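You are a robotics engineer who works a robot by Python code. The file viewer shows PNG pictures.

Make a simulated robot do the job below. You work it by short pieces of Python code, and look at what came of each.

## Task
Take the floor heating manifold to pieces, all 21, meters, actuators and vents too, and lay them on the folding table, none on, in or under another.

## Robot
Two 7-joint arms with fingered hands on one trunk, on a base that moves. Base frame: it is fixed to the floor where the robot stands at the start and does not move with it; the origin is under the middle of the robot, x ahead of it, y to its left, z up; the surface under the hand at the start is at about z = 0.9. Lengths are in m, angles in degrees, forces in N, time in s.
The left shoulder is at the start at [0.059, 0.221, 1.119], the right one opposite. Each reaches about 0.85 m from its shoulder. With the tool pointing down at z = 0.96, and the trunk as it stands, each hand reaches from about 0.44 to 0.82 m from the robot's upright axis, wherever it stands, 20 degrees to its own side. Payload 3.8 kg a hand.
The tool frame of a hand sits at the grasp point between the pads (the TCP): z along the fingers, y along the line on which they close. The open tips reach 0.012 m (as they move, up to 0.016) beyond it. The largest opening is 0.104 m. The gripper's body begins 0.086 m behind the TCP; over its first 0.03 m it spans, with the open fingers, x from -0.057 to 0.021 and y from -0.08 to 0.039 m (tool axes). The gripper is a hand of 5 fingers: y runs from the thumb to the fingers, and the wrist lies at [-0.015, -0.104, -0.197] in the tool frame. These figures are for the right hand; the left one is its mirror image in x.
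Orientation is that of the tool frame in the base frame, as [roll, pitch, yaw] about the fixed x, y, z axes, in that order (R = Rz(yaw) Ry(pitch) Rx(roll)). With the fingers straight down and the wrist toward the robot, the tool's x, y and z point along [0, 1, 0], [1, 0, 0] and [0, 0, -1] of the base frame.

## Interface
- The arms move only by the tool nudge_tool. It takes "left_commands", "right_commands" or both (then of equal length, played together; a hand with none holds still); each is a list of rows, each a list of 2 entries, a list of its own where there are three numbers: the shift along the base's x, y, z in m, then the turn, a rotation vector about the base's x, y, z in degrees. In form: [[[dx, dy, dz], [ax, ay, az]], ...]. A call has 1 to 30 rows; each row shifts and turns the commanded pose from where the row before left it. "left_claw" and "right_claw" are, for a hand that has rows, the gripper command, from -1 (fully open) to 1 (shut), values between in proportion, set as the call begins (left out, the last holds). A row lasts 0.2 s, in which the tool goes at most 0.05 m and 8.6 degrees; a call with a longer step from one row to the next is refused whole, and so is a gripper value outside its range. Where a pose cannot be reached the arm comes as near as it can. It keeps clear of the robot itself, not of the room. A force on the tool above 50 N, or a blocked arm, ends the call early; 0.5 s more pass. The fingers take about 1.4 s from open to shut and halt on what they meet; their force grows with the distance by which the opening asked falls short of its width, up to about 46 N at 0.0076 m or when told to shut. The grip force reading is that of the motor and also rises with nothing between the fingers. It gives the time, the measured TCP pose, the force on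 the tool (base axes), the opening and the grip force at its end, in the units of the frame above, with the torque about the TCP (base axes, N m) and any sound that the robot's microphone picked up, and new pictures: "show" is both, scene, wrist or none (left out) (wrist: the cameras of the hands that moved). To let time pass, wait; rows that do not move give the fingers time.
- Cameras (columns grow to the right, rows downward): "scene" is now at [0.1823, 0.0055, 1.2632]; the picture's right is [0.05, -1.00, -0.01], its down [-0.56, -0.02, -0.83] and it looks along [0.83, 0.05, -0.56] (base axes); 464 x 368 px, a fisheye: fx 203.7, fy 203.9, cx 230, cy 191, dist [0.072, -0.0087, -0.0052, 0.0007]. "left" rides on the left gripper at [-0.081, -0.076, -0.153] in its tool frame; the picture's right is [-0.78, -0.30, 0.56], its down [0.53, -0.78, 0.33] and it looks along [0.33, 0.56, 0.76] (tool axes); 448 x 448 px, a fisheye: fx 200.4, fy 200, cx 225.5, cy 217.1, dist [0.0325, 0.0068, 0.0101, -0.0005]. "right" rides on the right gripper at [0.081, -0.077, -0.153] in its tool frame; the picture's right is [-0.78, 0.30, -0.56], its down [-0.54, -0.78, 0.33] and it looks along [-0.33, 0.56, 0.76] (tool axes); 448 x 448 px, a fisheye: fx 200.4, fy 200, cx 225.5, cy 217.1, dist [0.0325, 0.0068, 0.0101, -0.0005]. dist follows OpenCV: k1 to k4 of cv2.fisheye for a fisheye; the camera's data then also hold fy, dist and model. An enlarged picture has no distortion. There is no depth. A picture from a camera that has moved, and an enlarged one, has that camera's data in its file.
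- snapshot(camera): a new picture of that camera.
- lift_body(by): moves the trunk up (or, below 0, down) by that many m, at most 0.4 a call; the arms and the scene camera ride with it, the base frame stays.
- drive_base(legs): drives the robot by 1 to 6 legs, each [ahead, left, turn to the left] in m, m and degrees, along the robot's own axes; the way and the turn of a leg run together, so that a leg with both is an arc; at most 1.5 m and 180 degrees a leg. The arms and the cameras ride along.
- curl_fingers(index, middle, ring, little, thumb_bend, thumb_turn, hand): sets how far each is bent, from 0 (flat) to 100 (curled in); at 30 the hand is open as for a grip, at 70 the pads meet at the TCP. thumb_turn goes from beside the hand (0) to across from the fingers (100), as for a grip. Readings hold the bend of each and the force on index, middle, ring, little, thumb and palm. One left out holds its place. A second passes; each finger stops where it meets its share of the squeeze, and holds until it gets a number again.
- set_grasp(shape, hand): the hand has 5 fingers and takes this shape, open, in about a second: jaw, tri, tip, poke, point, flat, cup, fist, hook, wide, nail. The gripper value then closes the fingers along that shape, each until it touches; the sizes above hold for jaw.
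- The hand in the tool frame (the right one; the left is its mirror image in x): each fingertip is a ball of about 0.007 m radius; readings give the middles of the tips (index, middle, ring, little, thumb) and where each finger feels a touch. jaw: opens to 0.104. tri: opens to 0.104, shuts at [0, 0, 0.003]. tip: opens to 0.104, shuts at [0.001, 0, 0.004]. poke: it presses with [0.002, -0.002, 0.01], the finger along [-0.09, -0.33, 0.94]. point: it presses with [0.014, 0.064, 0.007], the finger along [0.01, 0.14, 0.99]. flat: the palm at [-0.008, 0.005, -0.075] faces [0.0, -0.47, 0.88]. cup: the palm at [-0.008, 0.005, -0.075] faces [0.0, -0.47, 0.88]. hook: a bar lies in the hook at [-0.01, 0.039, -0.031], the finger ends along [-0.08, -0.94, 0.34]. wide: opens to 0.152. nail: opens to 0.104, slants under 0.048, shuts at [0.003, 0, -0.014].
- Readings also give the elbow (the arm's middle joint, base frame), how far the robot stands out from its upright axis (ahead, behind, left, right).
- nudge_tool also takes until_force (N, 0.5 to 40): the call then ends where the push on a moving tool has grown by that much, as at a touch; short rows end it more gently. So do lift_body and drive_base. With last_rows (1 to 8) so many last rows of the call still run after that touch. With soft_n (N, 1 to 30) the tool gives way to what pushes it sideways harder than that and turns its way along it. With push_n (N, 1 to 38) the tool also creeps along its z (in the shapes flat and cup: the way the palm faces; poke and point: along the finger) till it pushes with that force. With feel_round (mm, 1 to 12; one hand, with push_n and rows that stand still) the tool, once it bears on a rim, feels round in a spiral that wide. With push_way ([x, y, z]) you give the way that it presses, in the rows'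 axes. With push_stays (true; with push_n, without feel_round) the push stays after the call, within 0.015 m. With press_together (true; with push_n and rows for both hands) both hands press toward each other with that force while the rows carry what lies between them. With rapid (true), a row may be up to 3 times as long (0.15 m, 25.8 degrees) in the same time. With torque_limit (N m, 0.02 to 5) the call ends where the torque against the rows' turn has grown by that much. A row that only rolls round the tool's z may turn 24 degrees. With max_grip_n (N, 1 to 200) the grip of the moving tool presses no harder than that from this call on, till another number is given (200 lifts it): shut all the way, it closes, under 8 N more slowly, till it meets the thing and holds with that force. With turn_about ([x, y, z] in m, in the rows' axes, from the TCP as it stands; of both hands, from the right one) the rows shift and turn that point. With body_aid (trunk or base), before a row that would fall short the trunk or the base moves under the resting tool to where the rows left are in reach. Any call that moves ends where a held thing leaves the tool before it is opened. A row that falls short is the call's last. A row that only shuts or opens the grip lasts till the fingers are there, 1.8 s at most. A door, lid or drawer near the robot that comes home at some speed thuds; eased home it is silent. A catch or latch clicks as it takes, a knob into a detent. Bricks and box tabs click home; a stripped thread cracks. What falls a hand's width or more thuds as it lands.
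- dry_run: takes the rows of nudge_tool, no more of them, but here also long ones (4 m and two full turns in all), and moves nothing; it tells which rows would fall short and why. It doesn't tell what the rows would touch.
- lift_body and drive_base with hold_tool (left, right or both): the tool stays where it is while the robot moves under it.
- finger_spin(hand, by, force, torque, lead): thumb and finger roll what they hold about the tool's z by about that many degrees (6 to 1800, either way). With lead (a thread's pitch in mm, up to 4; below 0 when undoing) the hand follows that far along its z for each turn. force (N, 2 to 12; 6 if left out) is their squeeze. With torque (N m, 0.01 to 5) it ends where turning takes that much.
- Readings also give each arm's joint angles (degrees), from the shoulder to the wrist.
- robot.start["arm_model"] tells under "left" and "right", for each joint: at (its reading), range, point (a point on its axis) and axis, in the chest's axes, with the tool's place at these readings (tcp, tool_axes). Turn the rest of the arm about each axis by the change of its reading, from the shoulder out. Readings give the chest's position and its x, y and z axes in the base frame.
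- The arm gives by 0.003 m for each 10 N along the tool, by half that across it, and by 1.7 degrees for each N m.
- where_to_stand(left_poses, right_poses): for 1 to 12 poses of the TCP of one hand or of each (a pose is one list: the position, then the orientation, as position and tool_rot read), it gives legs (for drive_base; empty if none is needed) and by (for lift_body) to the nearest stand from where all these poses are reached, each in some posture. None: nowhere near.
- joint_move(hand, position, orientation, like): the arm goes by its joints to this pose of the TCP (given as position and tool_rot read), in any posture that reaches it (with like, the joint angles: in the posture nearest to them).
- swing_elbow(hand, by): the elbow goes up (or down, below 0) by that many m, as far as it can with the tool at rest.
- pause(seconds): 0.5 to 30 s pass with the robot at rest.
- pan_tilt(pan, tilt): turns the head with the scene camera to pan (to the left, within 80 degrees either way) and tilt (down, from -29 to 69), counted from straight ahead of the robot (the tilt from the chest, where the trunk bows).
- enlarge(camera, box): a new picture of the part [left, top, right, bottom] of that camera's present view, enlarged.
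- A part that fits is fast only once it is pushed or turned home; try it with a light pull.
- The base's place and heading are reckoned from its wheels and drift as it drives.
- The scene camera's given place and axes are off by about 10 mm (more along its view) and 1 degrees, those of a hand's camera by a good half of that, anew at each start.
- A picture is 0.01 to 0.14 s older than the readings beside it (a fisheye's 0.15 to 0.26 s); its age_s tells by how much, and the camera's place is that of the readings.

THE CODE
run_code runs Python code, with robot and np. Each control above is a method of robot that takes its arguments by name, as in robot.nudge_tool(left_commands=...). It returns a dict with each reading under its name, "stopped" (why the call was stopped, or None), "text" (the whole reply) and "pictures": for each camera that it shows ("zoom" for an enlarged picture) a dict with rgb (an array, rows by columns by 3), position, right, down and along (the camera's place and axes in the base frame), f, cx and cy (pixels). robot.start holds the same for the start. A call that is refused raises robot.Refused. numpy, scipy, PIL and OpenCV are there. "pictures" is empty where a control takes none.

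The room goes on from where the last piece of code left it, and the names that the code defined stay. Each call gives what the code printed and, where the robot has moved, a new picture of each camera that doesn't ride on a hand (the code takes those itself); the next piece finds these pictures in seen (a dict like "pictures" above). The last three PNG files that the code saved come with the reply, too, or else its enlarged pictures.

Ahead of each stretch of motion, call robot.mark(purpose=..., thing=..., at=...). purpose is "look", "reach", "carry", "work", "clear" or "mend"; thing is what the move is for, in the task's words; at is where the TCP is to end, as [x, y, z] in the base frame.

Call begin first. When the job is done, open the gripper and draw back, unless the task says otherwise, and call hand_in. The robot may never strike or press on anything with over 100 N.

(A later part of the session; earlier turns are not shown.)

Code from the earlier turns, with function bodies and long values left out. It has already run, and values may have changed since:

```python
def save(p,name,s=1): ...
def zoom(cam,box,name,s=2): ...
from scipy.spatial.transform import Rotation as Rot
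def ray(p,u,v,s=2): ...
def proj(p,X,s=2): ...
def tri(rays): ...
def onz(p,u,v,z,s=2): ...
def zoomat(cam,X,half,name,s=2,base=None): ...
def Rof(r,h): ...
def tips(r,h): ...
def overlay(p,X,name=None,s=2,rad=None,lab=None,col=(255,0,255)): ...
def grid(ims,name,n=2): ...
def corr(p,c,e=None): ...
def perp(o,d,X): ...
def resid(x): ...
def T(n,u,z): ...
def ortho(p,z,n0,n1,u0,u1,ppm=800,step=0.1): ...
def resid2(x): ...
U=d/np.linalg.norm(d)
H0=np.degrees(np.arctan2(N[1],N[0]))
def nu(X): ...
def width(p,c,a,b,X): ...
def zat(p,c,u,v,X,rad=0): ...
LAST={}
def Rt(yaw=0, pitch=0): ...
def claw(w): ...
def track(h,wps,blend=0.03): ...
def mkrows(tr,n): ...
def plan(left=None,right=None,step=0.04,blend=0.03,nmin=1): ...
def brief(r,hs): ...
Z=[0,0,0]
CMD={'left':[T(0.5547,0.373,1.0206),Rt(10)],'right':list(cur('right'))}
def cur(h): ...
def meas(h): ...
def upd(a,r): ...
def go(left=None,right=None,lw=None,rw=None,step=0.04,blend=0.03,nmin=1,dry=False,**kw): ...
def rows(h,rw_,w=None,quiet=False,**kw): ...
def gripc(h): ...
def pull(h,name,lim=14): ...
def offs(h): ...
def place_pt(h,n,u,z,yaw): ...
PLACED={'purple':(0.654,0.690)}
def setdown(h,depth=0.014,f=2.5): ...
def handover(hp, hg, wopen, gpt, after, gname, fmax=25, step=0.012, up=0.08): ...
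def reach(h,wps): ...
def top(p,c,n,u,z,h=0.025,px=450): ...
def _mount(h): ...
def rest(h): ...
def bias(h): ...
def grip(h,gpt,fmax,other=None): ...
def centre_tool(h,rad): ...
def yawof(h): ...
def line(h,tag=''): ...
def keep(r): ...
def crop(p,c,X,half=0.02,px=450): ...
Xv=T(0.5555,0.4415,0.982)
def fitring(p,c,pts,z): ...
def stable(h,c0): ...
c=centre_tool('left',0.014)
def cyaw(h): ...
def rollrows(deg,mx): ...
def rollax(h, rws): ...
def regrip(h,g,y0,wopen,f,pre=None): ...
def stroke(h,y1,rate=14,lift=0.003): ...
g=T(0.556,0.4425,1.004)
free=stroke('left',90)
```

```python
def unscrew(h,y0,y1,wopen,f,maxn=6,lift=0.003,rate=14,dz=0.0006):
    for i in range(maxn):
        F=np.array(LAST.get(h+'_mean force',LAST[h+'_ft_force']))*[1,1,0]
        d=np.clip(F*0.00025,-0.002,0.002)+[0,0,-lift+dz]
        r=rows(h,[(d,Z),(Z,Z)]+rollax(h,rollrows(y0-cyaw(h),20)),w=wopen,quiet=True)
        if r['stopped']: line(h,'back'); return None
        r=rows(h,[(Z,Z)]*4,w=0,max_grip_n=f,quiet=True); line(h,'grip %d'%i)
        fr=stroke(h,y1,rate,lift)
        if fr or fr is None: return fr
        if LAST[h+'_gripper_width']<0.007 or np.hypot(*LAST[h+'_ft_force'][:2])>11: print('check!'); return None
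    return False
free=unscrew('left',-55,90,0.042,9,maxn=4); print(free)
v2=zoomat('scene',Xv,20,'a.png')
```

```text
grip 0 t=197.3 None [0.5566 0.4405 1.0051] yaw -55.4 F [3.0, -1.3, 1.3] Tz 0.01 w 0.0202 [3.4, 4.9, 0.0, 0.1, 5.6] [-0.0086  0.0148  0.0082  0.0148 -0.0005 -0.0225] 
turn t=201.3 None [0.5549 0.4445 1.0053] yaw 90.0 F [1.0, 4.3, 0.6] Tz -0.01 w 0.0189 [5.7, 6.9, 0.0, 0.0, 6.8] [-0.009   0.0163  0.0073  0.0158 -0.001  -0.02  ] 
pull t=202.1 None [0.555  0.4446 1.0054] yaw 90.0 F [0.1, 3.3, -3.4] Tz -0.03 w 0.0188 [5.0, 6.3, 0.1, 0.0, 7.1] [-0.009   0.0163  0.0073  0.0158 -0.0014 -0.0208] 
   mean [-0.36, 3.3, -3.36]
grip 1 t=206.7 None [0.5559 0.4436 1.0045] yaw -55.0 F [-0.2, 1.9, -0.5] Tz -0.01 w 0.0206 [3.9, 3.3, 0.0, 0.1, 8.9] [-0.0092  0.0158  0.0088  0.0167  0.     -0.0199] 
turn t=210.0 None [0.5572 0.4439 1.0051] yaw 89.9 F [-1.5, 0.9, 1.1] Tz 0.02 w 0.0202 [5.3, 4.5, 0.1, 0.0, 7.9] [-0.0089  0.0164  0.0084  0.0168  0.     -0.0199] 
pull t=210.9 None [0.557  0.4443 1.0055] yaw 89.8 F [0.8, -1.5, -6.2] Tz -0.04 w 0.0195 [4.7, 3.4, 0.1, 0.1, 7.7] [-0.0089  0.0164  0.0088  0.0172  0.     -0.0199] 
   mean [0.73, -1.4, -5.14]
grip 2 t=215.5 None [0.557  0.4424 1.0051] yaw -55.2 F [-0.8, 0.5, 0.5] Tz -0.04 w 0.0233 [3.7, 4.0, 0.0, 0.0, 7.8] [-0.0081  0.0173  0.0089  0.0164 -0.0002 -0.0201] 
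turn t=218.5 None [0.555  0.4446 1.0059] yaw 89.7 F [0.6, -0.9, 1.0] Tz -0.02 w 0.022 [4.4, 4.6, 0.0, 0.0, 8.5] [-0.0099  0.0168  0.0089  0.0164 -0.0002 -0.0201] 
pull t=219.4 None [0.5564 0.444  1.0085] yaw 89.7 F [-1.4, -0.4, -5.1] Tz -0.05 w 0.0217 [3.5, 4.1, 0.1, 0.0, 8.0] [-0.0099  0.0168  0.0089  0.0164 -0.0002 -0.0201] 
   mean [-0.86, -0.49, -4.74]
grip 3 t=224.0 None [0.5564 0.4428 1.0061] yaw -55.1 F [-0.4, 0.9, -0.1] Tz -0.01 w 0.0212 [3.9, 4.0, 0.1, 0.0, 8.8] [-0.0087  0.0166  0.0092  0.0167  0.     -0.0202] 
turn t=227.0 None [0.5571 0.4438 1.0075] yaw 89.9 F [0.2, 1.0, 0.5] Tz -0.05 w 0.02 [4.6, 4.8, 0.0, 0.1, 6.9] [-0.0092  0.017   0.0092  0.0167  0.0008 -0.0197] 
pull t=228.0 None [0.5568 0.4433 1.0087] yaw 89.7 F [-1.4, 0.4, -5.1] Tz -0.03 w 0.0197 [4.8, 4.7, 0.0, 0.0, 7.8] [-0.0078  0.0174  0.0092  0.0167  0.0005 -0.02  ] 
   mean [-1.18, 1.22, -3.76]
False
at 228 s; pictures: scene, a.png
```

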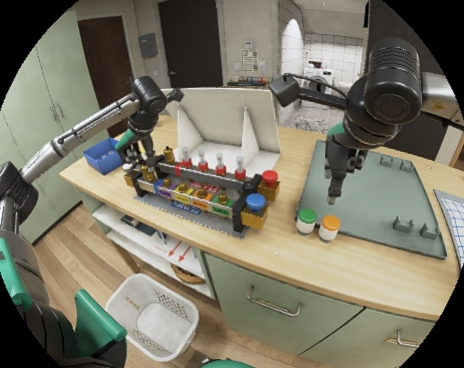

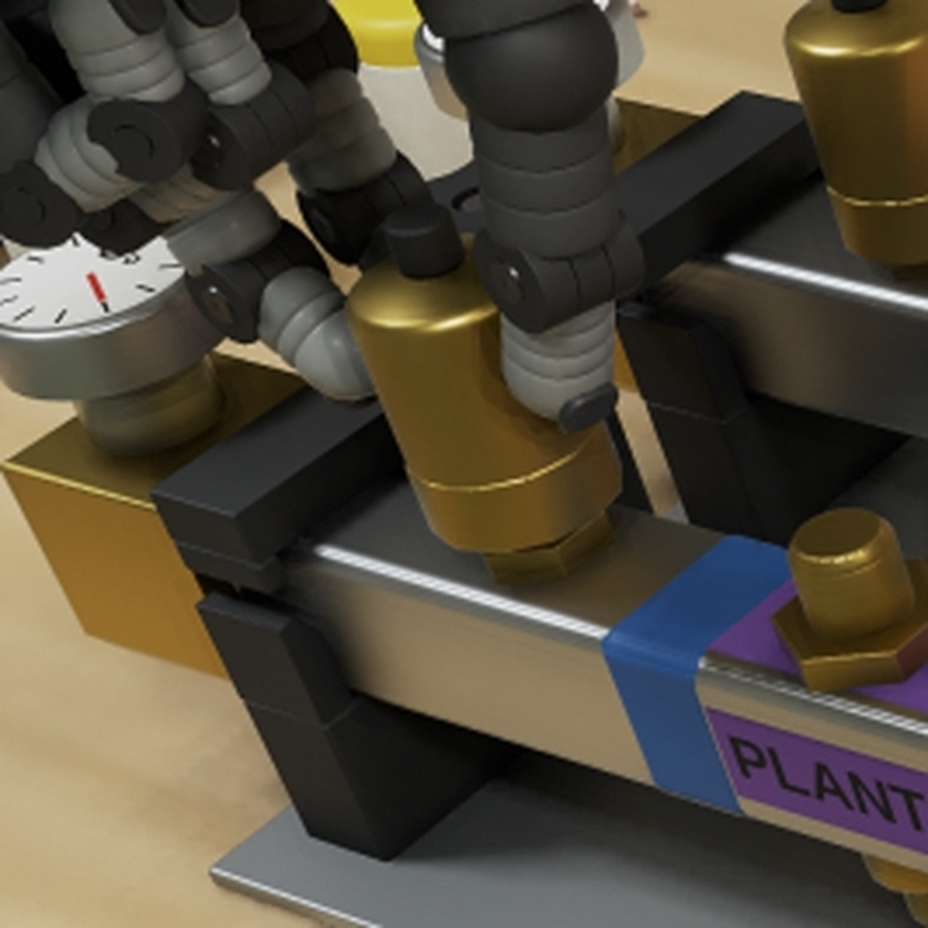

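```python
print(LAST['chest position'],LAST['trunk travel left (down, up)'],LAST['left_joint angles'])
free=unscrew('left',-55,90,0.042,9,maxn=4); print(free)
v2=zoomat('scene',Xv,20,'a.png')
```

```text
[0.1051, -0.0728, 1.1364] [-0.209, 0.247] [109.1, 80.2, -88.2, 107.6, 59.7, -115.6, 106.7]
grip 0 t=232.6 None [0.5562 0.4424 1.0072] yaw -54.9 F [0.1, 0.1, 0.1] Tz -0.03 w 0.0213 [2.9, 4.0, 0.0, 0.0, 5.9] [-0.0081  0.017   0.0086  0.0166 -0.0006 -0.0203] 
turn t=235.5 None [0.5561 0.4435 1.0081] yaw 90.1 F [1.0, 1.4, 1.2] Tz 0.01 w 0.0216 [4.7, 6.0, 0.0, 0.0, 7.7] [-0.0086  0.0168  0.0086  0.0166 -0.0008 -0.0195] 
pull t=236.5 None [0.5564 0.4433 1.0085] yaw 89.9 F [0.8, 2.1, -2.4] Tz 0.03 w 0.0216 [4.0, 6.1, 0.1, 0.0, 7.4] [-0.0086  0.0168  0.0077  0.0168 -0.0008 -0.0195] 
   mean [0.2, 1.38, -2.3]
grip 1 t=241.2 None [0.5564 0.443  1.0081] yaw -54.9 F [0.3, -1.8, -0.6] Tz 0.01 w 0.0231 [2.6, 4.6, 0.0, 0.1, 5.2] [-0.0078  0.0168  0.0081  0.0176  0.0005 -0.02  ] 
turn t=244.1 None [0.5566 0.4432 1.0086] yaw 90.1 F [0.6, -0.3, 2.9] Tz -0.05 w 0.0206 [4.4, 4.6, 0.1, 0.0, 8.1] [-0.0078  0.0168  0.0088  0.0164  0.0005 -0.02  ] 
pull t=245.1 None [0.557  0.4449 1.0094] yaw 89.7 F [0.8, -0.6, -2.7] Tz 0.01 w 0.0202 [4.0, 4.5, 0.1, 0.0, 7.0] [-0.0087  0.0173  0.0087  0.0166  0.0005 -0.02  ] 
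   mean [2.04, -0.09, -3.56]
grip 2 t=249.6 None [0.556  0.4433 1.0077] yaw -55.2 F [0.0, -0.4, 0.0] Tz 0.01 w 0.0225 [4.3, 4.7, 0.0, 0.0, 8.1] [-0.0076  0.0169  0.0072  0.0165 -0.0013 -0.0199] 
turn t=252.5 None [0.5567 0.445  1.0078] yaw 89.7 F [3.2, -0.3, 2.8] Tz -0.05 w 0.0206 [5.8, 4.7, 0.1, 0.0, 8.7] [-0.0095  0.0158  0.0072  0.0165 -0.0001 -0.0204] 
pull t=253.5 None [0.5561 0.444  1.008 ] yaw 89.8 F [2.4, 0.2, -5.2] Tz -0.02 w 0.0204 [4.7, 4.2, 0.1, 0.0, 7.7] [-0.0095  0.0158  0.0072  0.0165 -0.0001 -0.0204] 
   mean [1.04, 0.08, -4.81]
grip 3 t=258.0 None [0.5564 0.4447 1.0092] yaw -55.2 F [0.0, -1.2, 0.0] Tz 0.01 w 0.0207 [4.2, 4.9, 0.0, 0.1, 8.4] [-0.0091  0.0171  0.0091  0.017   0.     -0.0195] 
turn t=260.8 None [0.5563 0.4443 1.0094] yaw 90.2 F [-3.0, 0.9, -0.5] Tz -0.02 w 0.0219 [4.2, 5.3, 0.0, 0.1, 8.8] [-0.0091  0.0171  0.009   0.0157  0.0002 -0.0201] 
pull t=261.9 None [0.5553 0.4448 1.0098] yaw 90.0 F [-3.9, -1.0, -5.2] Tz 0.03 w 0.0205 [3.5, 4.2, 0.0, 0.0, 8.2] [-0.0091  0.0171  0.009   0.0157 -0.0007 -0.0202] 
   mean [-4.08, 0.04, -4.64]
False
at 262 s; pictures: scene, a.png
```

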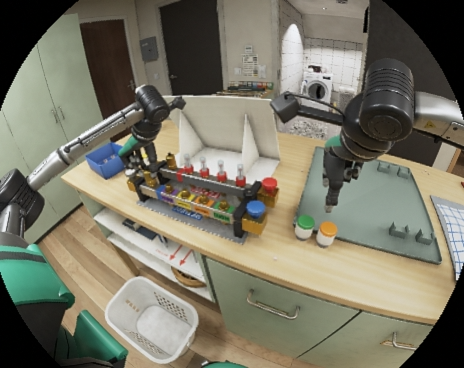

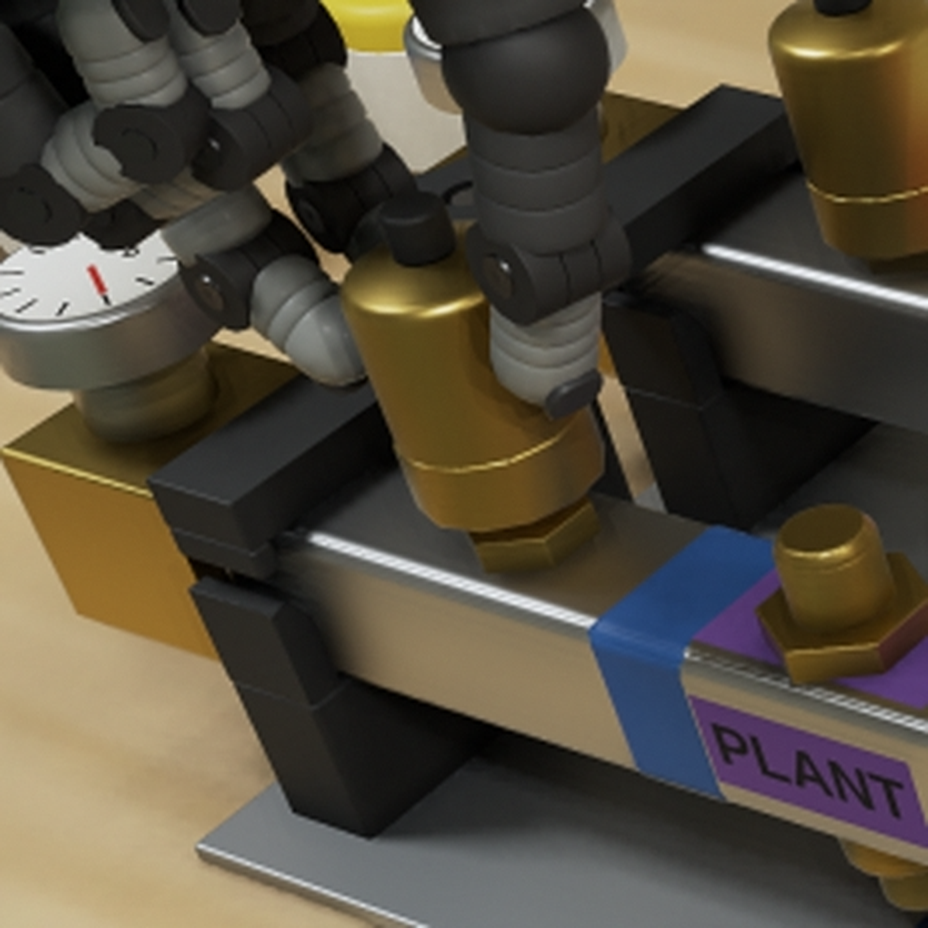

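```python
print(LAST['chest position'],LAST['trunk travel left (down, up)'],LAST['left_joint angles'])
Xa=T(0.556,0.444,0)
print('cap',zat(v2,'s',413,210,Xa),'ring',zat(v2,'s',500,467,Xa,0.014),'bottom',zat(v2,'s',518,527,Xa,0.014),'hex top/bot',zat(v2,'s',548,542,Xa,0.011),zat(v2,'s',553,566,Xa,0.011))
free=unscrew('left',-70,80,0.042,9,maxn=3,dz=0.0005); print(free)
v2=zoomat('scene',Xv,20,'a.png')
```

```text
[0.1007, -0.0709, 1.1495] [-0.223, 0.234] [90.0, 79.4, -70.4, 107.3, 56.0, -116.2, 106.5]
cap 1.0286 ring 0.9892 bottom 0.9778 hex top/bot 0.9715 0.9669
grip 0 t=266.6 None [0.5559 0.4423 1.0099] yaw -70.2 F [-0.6, -0.8, 0.7] Tz -0.01 w 0.0192 [3.3, 4.3, 0.0, 0.1, 7.2] [-0.0091  0.0162  0.008   0.0165 -0.0002 -0.0194] 
turn t=269.5 None [0.5556 0.4437 1.0096] yaw 80.3 F [2.1, -0.2, 1.6] Tz -0.01 w 0.0215 [5.5, 5.7, 0.1, 0.0, 9.0] [-0.0091  0.0162  0.0087  0.0165  0.001  -0.0196] 
pull t=270.3 None [0.5548 0.4431 1.0121] yaw 80.1 F [0.9, 0.6, -1.5] Tz -0.01 w 0.0215 [5.1, 5.5, 0.1, 0.0, 8.8] [-0.0091  0.0162  0.0087  0.0165  0.001  -0.0196] 
   mean [1.16, 0.63, -1.09]
True
at 270 s; pictures: scene, a.png
```

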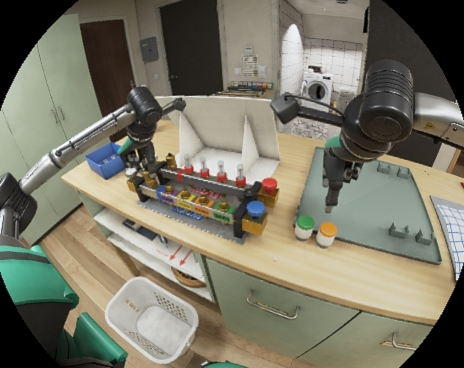

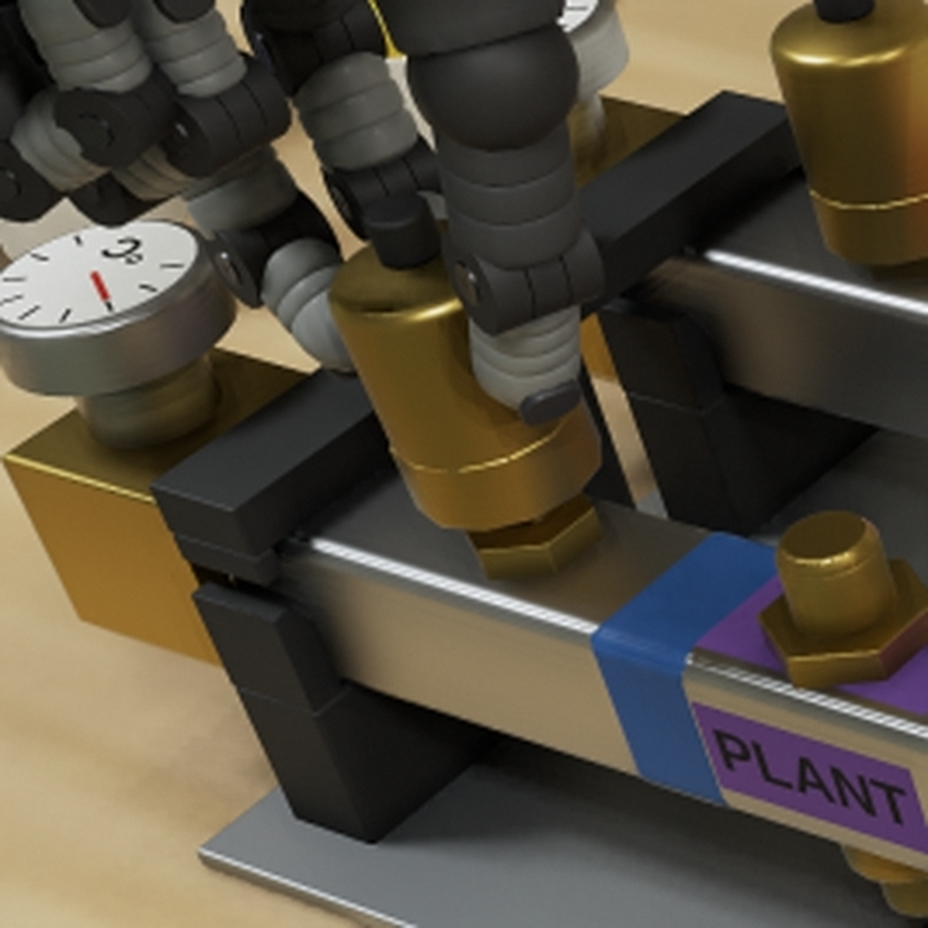

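```python
robot.mark(purpose='carry',thing='air vent',at=list(T(0.655,0.615,0.932)))
r=rows('left',[([0,0,0.002],Z)]*2+[([0,0,0.004],Z)]*3,until_force=4,quiet=True); line('left')
v2=zoomat('scene',Xv,20,'a.png')
```

```text
t=271.8 None [0.556  0.442  1.0276] yaw 80.1 F [-0.1, -1.3, -0.5] Tz -0.01 w 0.0215 [4.3, 5.6, 0.1, 0.1, 9.2] [-0.0091  0.0162  0.0087  0.0165  0.001  -0.0196]
at 272 s; pictures: scene, a.png
```

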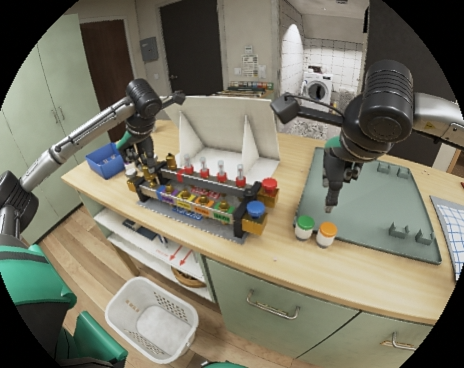

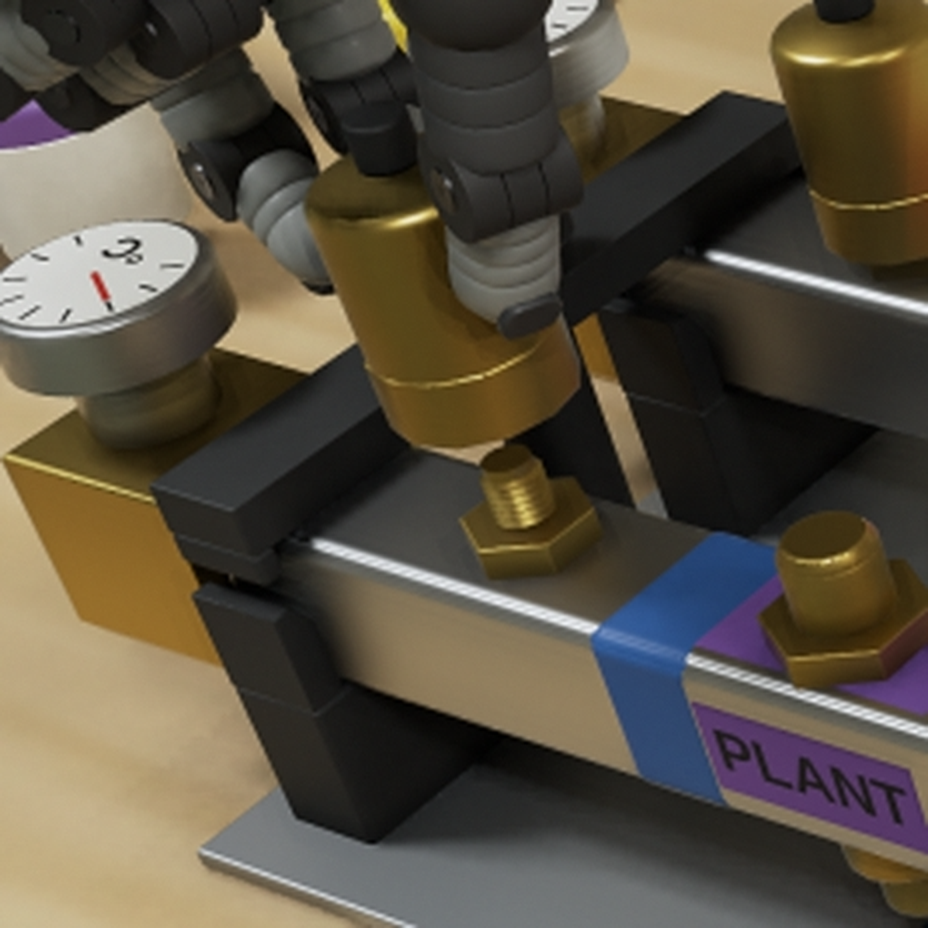

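```python
pp,Rp=T(0.644,0.612,0.939),Rt(10)
W=[(T(0.556,0.444,1.065),Rt(70)),(T(0.62,0.58,1.06),Rt(15)),(pp+[0,0,0.07],Rp),(pp,Rp)]
if go(left=W,dry=True):
    r=go(left=W,blend=0.02,step=0.035)
    za=zoomat('left',pp-[0,0,0.01],70,'a.png')
    ok=setdown('left',0.014,2.5)
    zb=zoomat('left',pp-[0,0,0.01],70,'b.png')
```

```text
['every row is in reach']
t=275.5 stop=None
  left nuz=[0.6436 0.6129 0.9389] yaw=10.0 F=[0.5, -0.1, -1.8] T=[0.0, -0.01, 0.03] w=0.0188 gf=8.8 ff=[4.3, 5.4, 0.1, 0.0, 8.7, 0.0]
  left_touch: [[-0.0062, 0.0123, 0.0037], [0.0073, 0.0122, 0.0045], -, -, [-0.0005, -0.015, 0.0032]] | left joints allow a turn about the tool's z of: [30.0, -110.0]
  down left [0.6418 0.6114 0.9336] touch [-0.1, -0.1, 0.2] [0.6408 0.6072 0.9305]
at 277 s; pictures: scene, a.png, b.png
```

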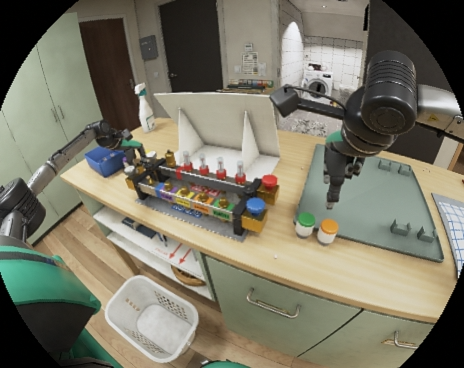

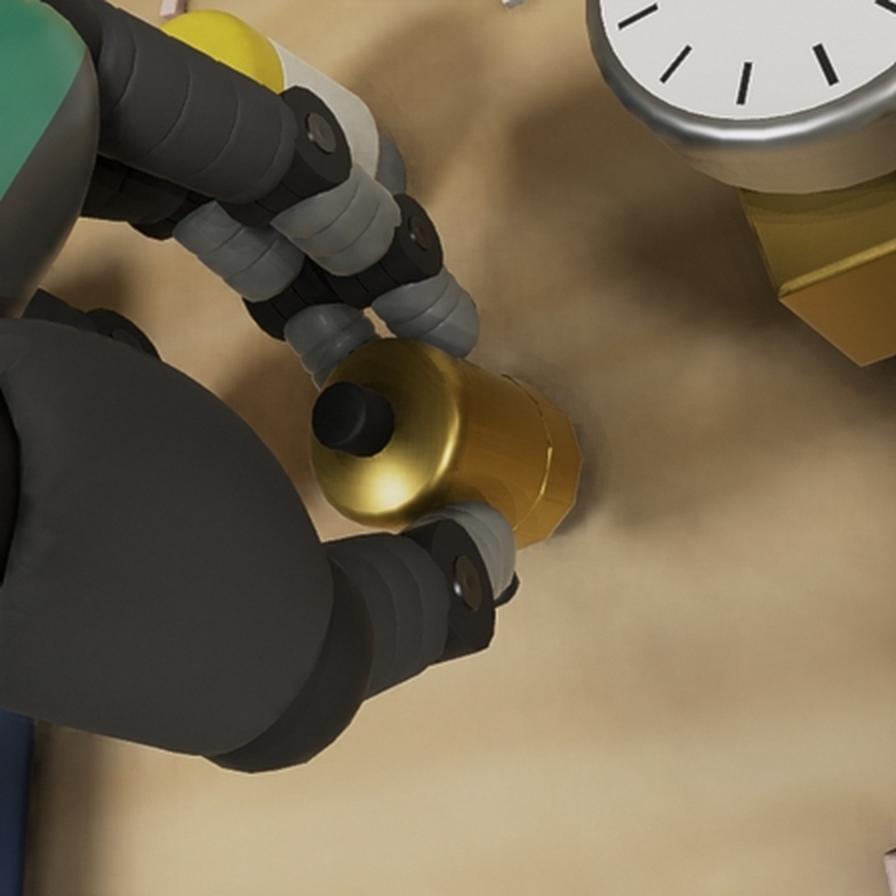

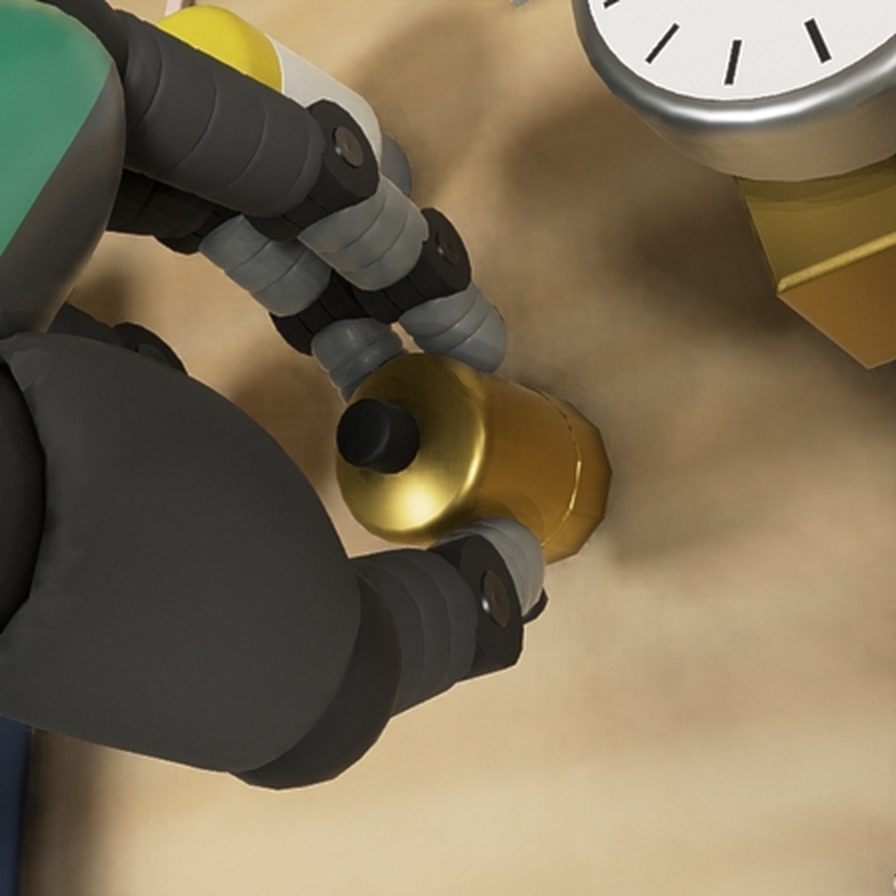

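```python
PLACED['ventN']=(0.642,0.611)
g=T(0.652,0.4435,1.005)
for y0,y1 in((-70,80),(-55,80),(-45,70)):
    print(y0,y1,reach('left',[(g+[0,0,0.05],Rt(0)),(g,Rt(y0)),(g,Rt(20)),(g,Rt(y1))]))
robot.mark(purpose='clear',thing='air vent',at=list(cur('left')[0]+[0,0,0.1]))
r=rows('left',[(Z,Z)]*3,w=0.044,quiet=True)
robot.mark(purpose='reach',thing='air vent',at=list(T(0.652,0.4435,0.982)))
p=cur('left')[0]
r=go(left=[(p+[0,0,0.115],None),(T(0.652,0.4435,1.05),Rt(-15))],step=0.03,blend=0.025)
za=zoomat('left',T(0.652,0.4435,0.995),38,None); overlay(corr(za,'l'),np.vstack([T(0.652,0.4435,1.0245)]),'a.png')
top(za,'l',0.652,0.4435,0.9835,h=0.03,px=900).save('b.png')
```

```text
-70 80 ok
-55 80 ok
-45 70 ok
t=281.8 stop=None
  left nuz=[0.6518 0.4435 1.0484] yaw=-15.0 F=[0.0, -0.1, 0.5] T=[-0.02, -0.01, 0.0] w=0.0427 gf=0.0 ff=[0.1, 0.0, 0.0, 0.0, 0.0, 0.0]
  left joints allow a turn about the tool's z of: [60.0, -150.0]
at 282 s; pictures: scene, a.png, b.png
```

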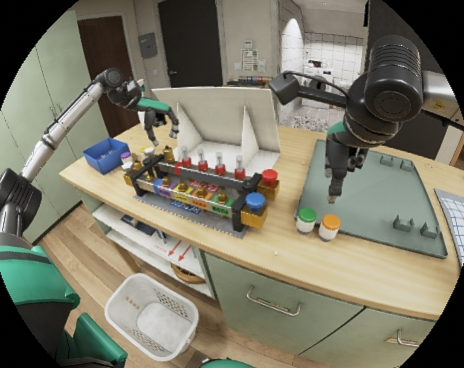

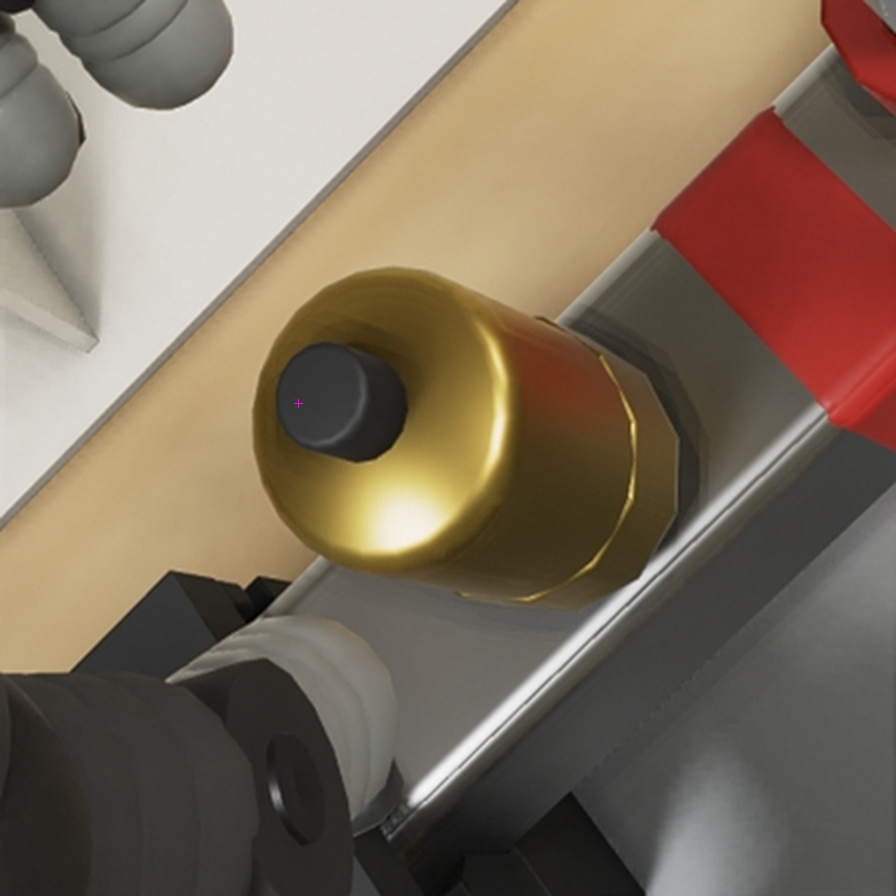

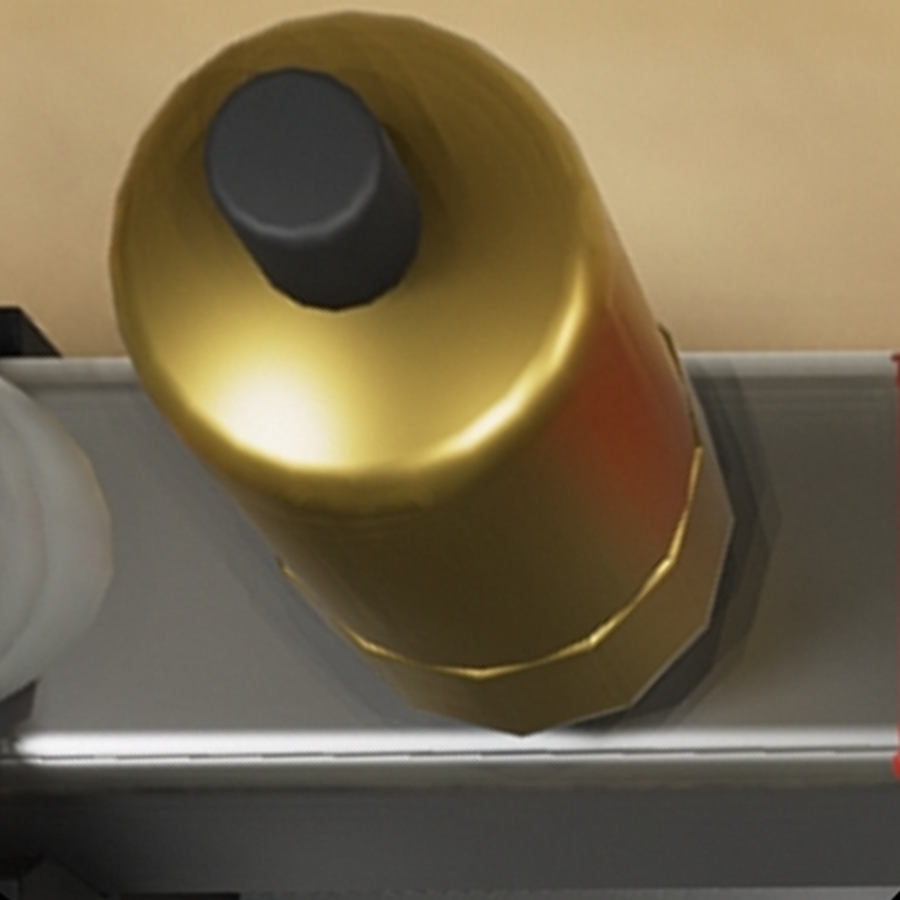

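```python
def taxis(h,c):
    r_=meas(h)[1]@np.array([c[0],c[1],0]); F=np.array(LAST[h+'_ft_force']); return LAST[h+'_torque'][2]-np.cross(r_,F)[2]
def loosen(h,rad,total=42,stepdeg=6,tl=0.5):
    done=0
    while done<total:
        F=np.array(LAST[h+'_ft_force'])*[1,1,0]
        r=rows(h,[(Z,[0,0,stepdeg/2])]*2,quiet=True,torque_limit=tl); done+=stepdeg
        c=centre_tool(h,rad); line(h,'%d T=%.2f'%(done,taxis(h,c)))
        t=np.array(LAST[h+'_fingertips']); sg=1 if h=='left' else -1
        if r['stopped'] or np.hypot(*LAST[h+'_ft_force'][:2])>10 or abs(t[4,0])>0.0045 or abs(t[0,1]-t[1,1])>0.007: return done
    return done
g=T(0.652,0.4416,0.982); b=bias('left')
r=go(left=[(g+b,Rt(-15))],step=0.018)
r=grip('left',g,30); line('left'); print(centre_tool('left',0.014))
robot.mark(purpose='work',thing='air vent',at=list(g))
loosen('left',0.014)
v2=zoomat('scene',g+[0,0,0.01],20,'a.png')
```

```text
t=283.0 stop=None
  left nuz=[0.6539 0.4411 0.98  ] yaw=-14.9 F=[-0.6, 1.1, -0.3] T=[-0.02, -0.03, 0.01] w=0.0427 gf=0.1 ff=[0.0, 0.1, 0.1, 0.1, 0.0, 0.1]
  left joints allow a turn about the tool's z of: [70.0, -170.0]
t=284.7 stop=None
  left nuz=[0.6514 0.4357 0.9805] yaw=-15.1 F=[-4.3, -5.2, 0.1] T=[-0.03, -0.03, -0.03] w=0.0172 gf=30.2 ff=[7.2, 11.5, 0.1, 0.0, 20.4, 0.0]
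  left_mean force: [-0.99, -1.01, -0.03] | left_touch: [[-0.0049, 0.0039, 0.0024], [0.0093, 0.013, 0.0038], -, -, [-0.004, -0.0095, 0.0019]] | right_mean force: [-0.05, 0.0, 0.22] | left joints allow a turn about the tool's z of: [70.0, -170.0]
  !! cmd-meas left [-0.0003  0.0036  0.0045]
  grip [0.6458 0.4295 0.9788] corr [-0.0017 -0.0016  0.0015]
 t=284.7 None [0.6514 0.4357 0.9805] yaw -15.1 F [-4.3, -5.2, 0.1] Tz -0.03 w 0.0172 [7.2, 11.5, 0.1, 0.0, 20.4] [-0.009   0.0065  0.0102  0.0171 -0.0059 -0.0142] 
[ 0.008  -0.0015 -0.0007]
  !! cmd-meas left [-0.0057  0.0063  0.0018]
6 T=-0.19 t=285.6 None [0.6568 0.433  0.9832] yaw -9.7 F [3.9, -14.5, -0.2] Tz -0.18 w 0.0041 [0.0, 13.9, 0.0, 0.0, 1.4] [-0.0076  0.0052  0.0089  0.0113 -0.0093  0.0028]
at 286 s; pictures: scene, a.png
```

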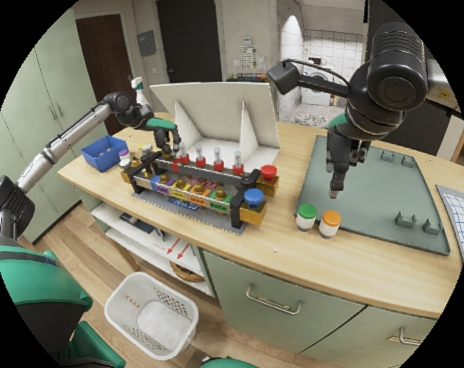

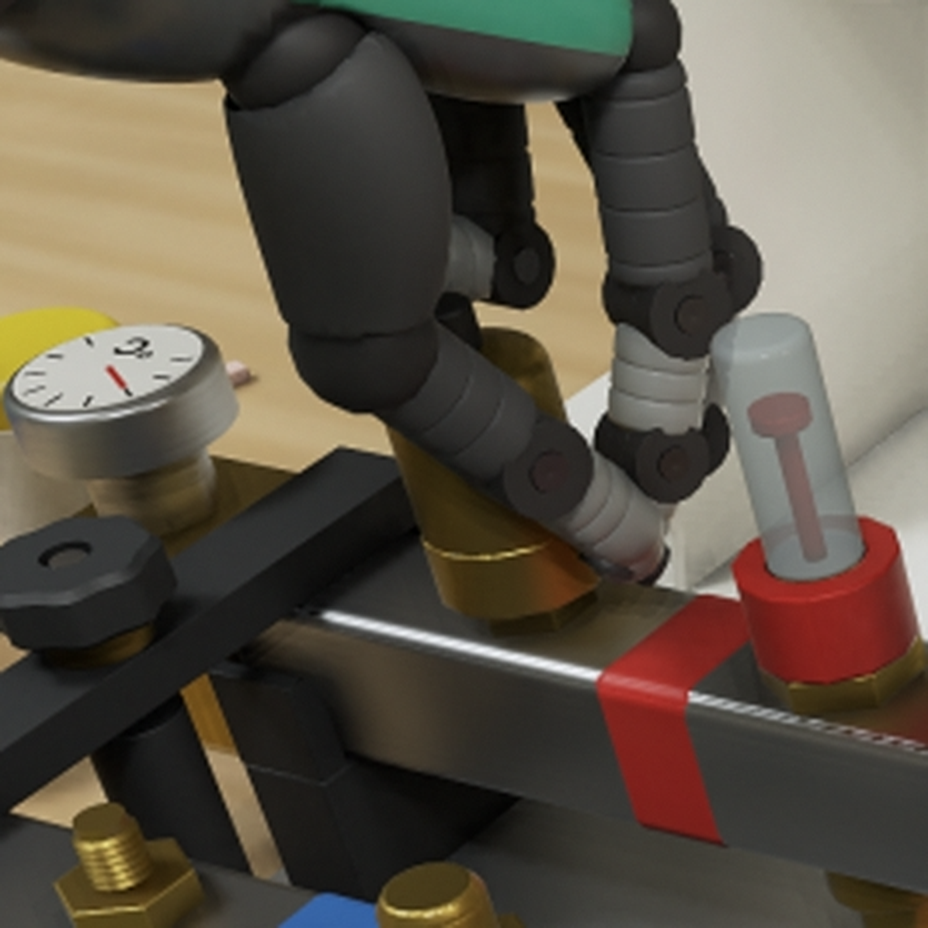

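```python
def upd(a,r):
    for h in('left','right'):
        if h+'_commands' not in a: continue
        D=np.sum([d for d,t in a[h+'_commands']],0)
        if r['stopped'] and "row's line" in r['stopped'] and np.linalg.norm(D)>1e-6 and np.abs([t for d,t in a[h+'_commands']]).max()<1e-6:
            e=D/np.linalg.norm(D); CMD[h][0]=CMD[h][0]+e*((meas(h)[0]-CMD[h][0])@e); continue
        if r['stopped']: CMD[h]=list(meas(h)); continue
        for d,t in a[h+'_commands']:
            CMD[h][0]=CMD[h][0]+np.array(d); CMD[h][1]=Rot.from_rotvec(t,degrees=True).as_matrix()@CMD[h][1]
        e=np.linalg.norm(CMD[h][0]-meas(h)[0])
        if e>0.005: print('  !! cmd-meas',h,nu(CMD[h][0]-meas(h)[0]))
robot.mark(purpose='mend',thing='air vent',at=list(g))
print(nu(cur('left')[0]),nu(rest('left')[0]))
r=rows('left',[(-U*0.003,Z),(Z,Z),(Z,Z),(Z,Z)],w=0.042,max_grip_n=6,quiet=True); line('left'); print(nu(cur('left')[0]),nu(rest('left')[0]))
za=zoomat('left',T(0.652,0.4425,0.99),42,None); overlay(corr(za,'l'),np.vstack([T(0.652,0.4425,1.0245),tips(LAST,'left')]),'a.png')
top(za,'l',0.652,0.4435,0.9835,h=0.03,px=900).save('b.png')
```

```text
[0.6511 0.4393 0.985 ] [0.6566 0.4329 0.9817]
 t=286.9 None [0.6517 0.4366 0.9829] yaw -9.0 F [0.1, -0.9, 0.1] Tz 0.03 w 0.043 [0.0, 0.0, 0.1, 0.0, 0.0] [-0.0086  0.0266  0.0095  0.028   0.0008 -0.0295] 
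[0.6511 0.4363 0.985 ] [0.6516 0.4372 0.9812]
at 287 s; pictures: scene, a.png, b.png
```

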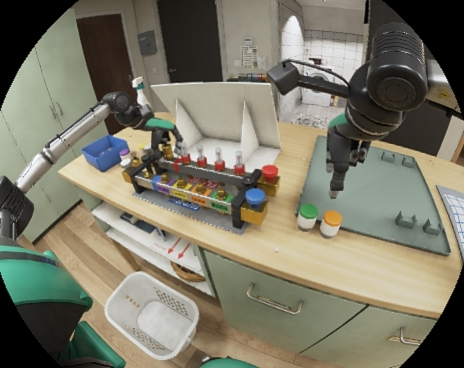

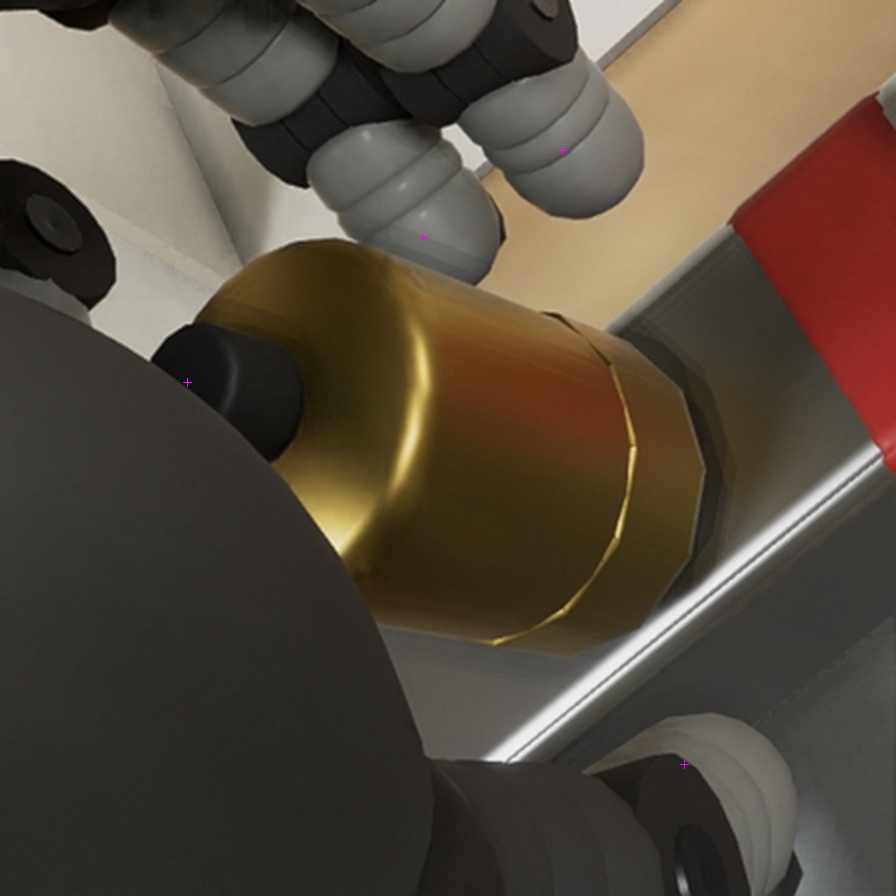

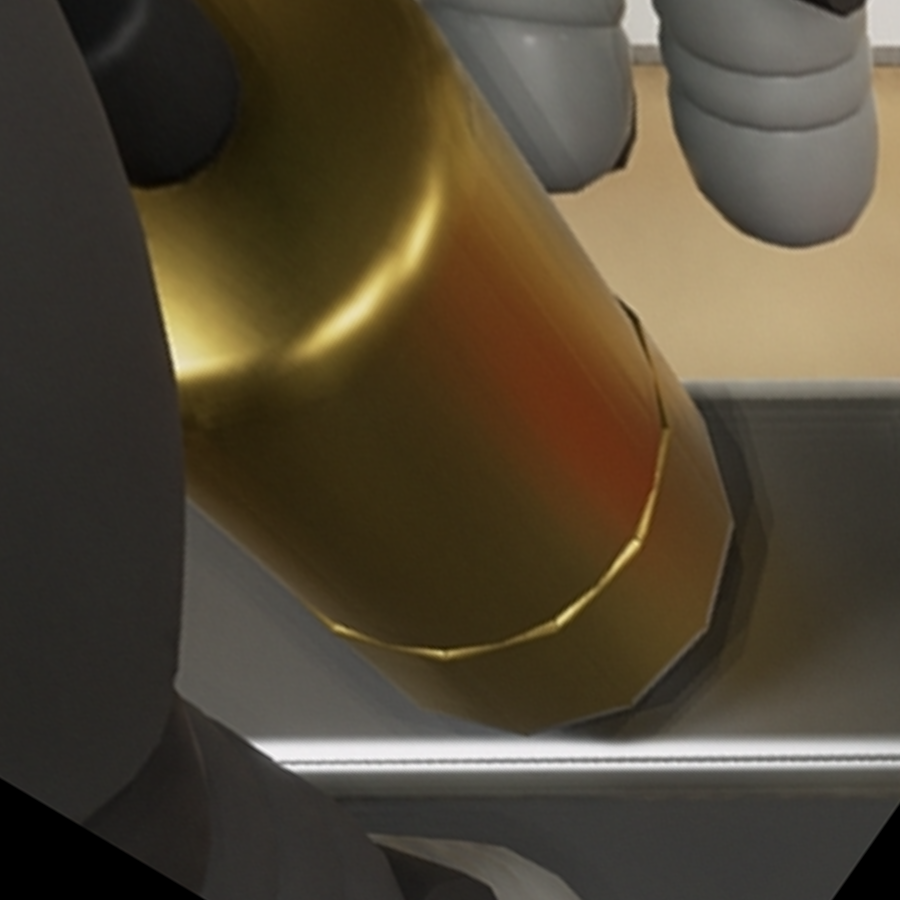

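```python
def softgrip(h,rad,f,wopen,bias_x=0.0,tol=0.0018):
    for k in range(2):
        r=rows(h,[(Z,Z)]*4,w=0,max_grip_n=8,quiet=True); c=centre_tool(h,rad); line(h,'soft c=%s'%c)
        if abs(c[0]-bias_x)<tol and abs(c[1])<0.004: break
        d=meas(h)[1]@np.array([c[0]-bias_x,c[1]*0.7,0]); d[2]=0
        r=rows(h,[(Z,Z),(d,Z),(Z,Z)],w=wopen,quiet=True)
    else: return False
    r=rows(h,[(Z,Z)]*2,w=0,max_grip_n=f,quiet=True); c=centre_tool(h,rad); line(h,'firm c=%s'%c)
    return abs(c[0])<0.0035
r=go(left=[(T(0.6522,0.4438,0.985),Rt(-15))],step=0.02,nmin=3)
ok=softgrip('left',0.014,30,0.036,bias_x=-0.0005)
if ok:
    robot.mark(purpose='work',thing='air vent',at=list(g))
    loosen('left',0.014)
v2=zoomat('scene',g+[0,0,0.01],20,'a.png')
```

```text
t=288.0 stop=None
  left nuz=[0.6498 0.4462 0.9827] yaw=-15.1 F=[0.9, 0.5, -0.2] T=[0.0, 0.03, 0.03] w=0.0425 gf=0.1 ff=[0.0, 0.1, 0.1, 0.0, 0.0, 0.0]
  left joints allow a turn about the tool's z of: [70.0, -170.0]
soft c=[-0.0017 -0.0007  0.0005] t=290.3 None [0.6504 0.446  0.9823] yaw -15.1 F [0.2, -1.8, 0.1] Tz 0.01 w 0.0223 [4.3, 2.7, 0.1, 0.0, 5.2] [-0.0093  0.0178  0.0078  0.0169  0.     -0.0206] 
  !! cmd-meas left [ 0.0001 -0.0049  0.0037]
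firm c=[-0.0036  0.0004 -0.0012] t=291.1 None [0.6521 0.4487 0.9813] yaw -14.7 F [3.3, 2.4, 0.2] Tz 0.16 w 0.0167 [14.4, 19.1, 0.0, 0.0, 27.6] [-0.0121  0.0166  0.0072  0.0152 -0.0014 -0.0177]
at 291 s; pictures: scene, a.png
```

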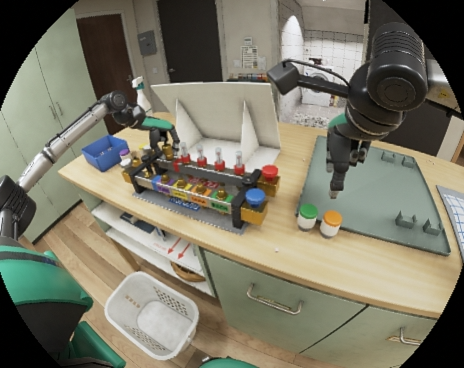

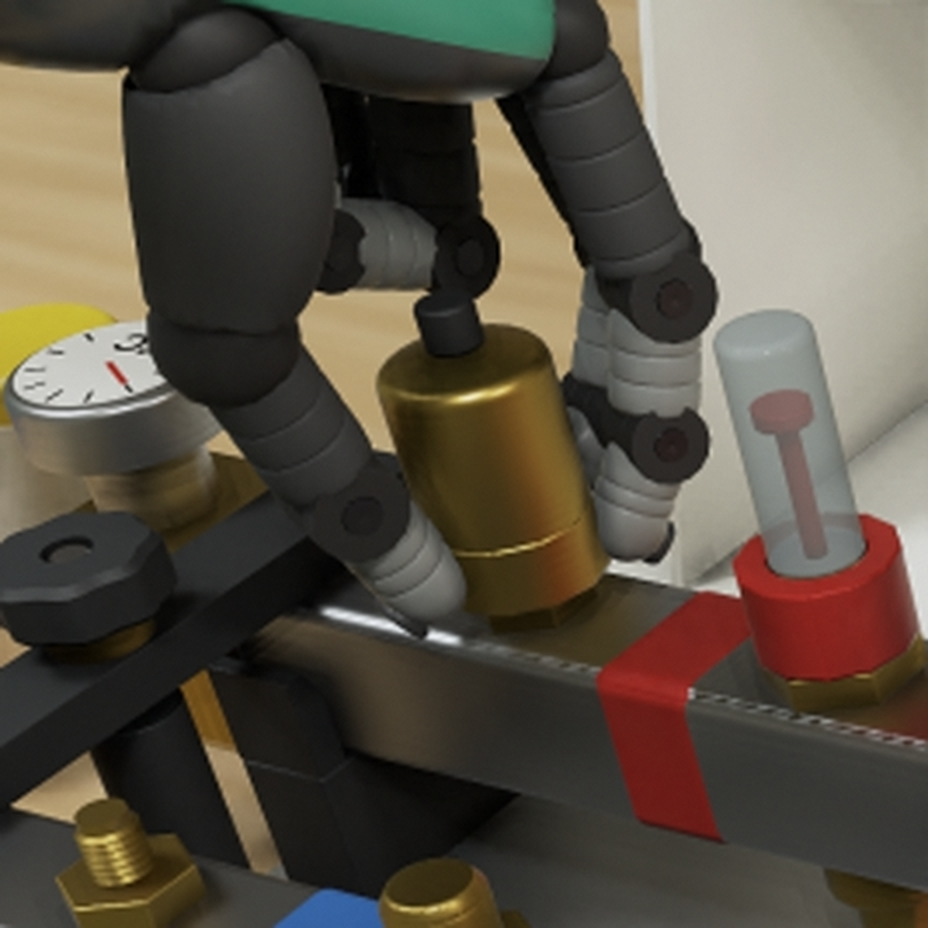

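```python
robot.mark(purpose='work',thing='air vent',at=list(g))
loosen('left',0.014,total=48)
v2=zoomat('scene',g+[0,0,0.01],20,'a.png')
```

```text
!! cmd-meas left [-0.0004 -0.0023  0.005 ]
6 T=0.07 t=292.0 None [0.6526 0.4461 0.98  ] yaw -8.9 F [1.6, 3.0, 0.2] Tz 0.07 w 0.016 [14.8, 17.3, 0.0, 0.0, 29.3] [-0.0121  0.0166  0.0058  0.015   0.0011 -0.0192] 
12 T=-0.11 t=292.8 None [0.6529 0.4458 0.982 ] yaw -3.0 F [1.1, 1.5, -0.6] Tz -0.11 w 0.0159 [15.6, 17.8, 0.0, 0.1, 29.7] [-0.0095  0.0151  0.0056  0.0157  0.0025 -0.0174] 
18 T=-0.19 t=293.5 None [0.653  0.4457 0.9821] yaw 2.5 F [0.2, 2.6, -0.1] Tz -0.19 w 0.0152 [15.7, 16.3, 0.1, 0.0, 31.6] [-0.0095  0.0151  0.0055  0.016   0.0039 -0.0183] 
24 T=-0.30 t=294.2 None [0.6526 0.4462 0.9821] yaw 8.3 F [1.0, 3.1, 0.1] Tz -0.3 w 0.0153 [17.3, 14.0, 0.0, 0.0, 32.6] [-0.0095  0.0151  0.0055  0.0157  0.0031 -0.0172] 
  !! cmd-meas left [ 0.0029 -0.0075  0.0024]
30 T=-0.09 t=295.0 None [0.6493 0.4513 0.9826] yaw 15.0 F [-2.7, 11.3, -0.4] Tz -0.11 w 0.0134 [21.6, 18.6, 0.0, 0.1, 26.8] [-0.0128  0.0179  0.0097  0.0069 -0.0048 -0.017 ]
at 295 s; pictures: scene, a.png
```

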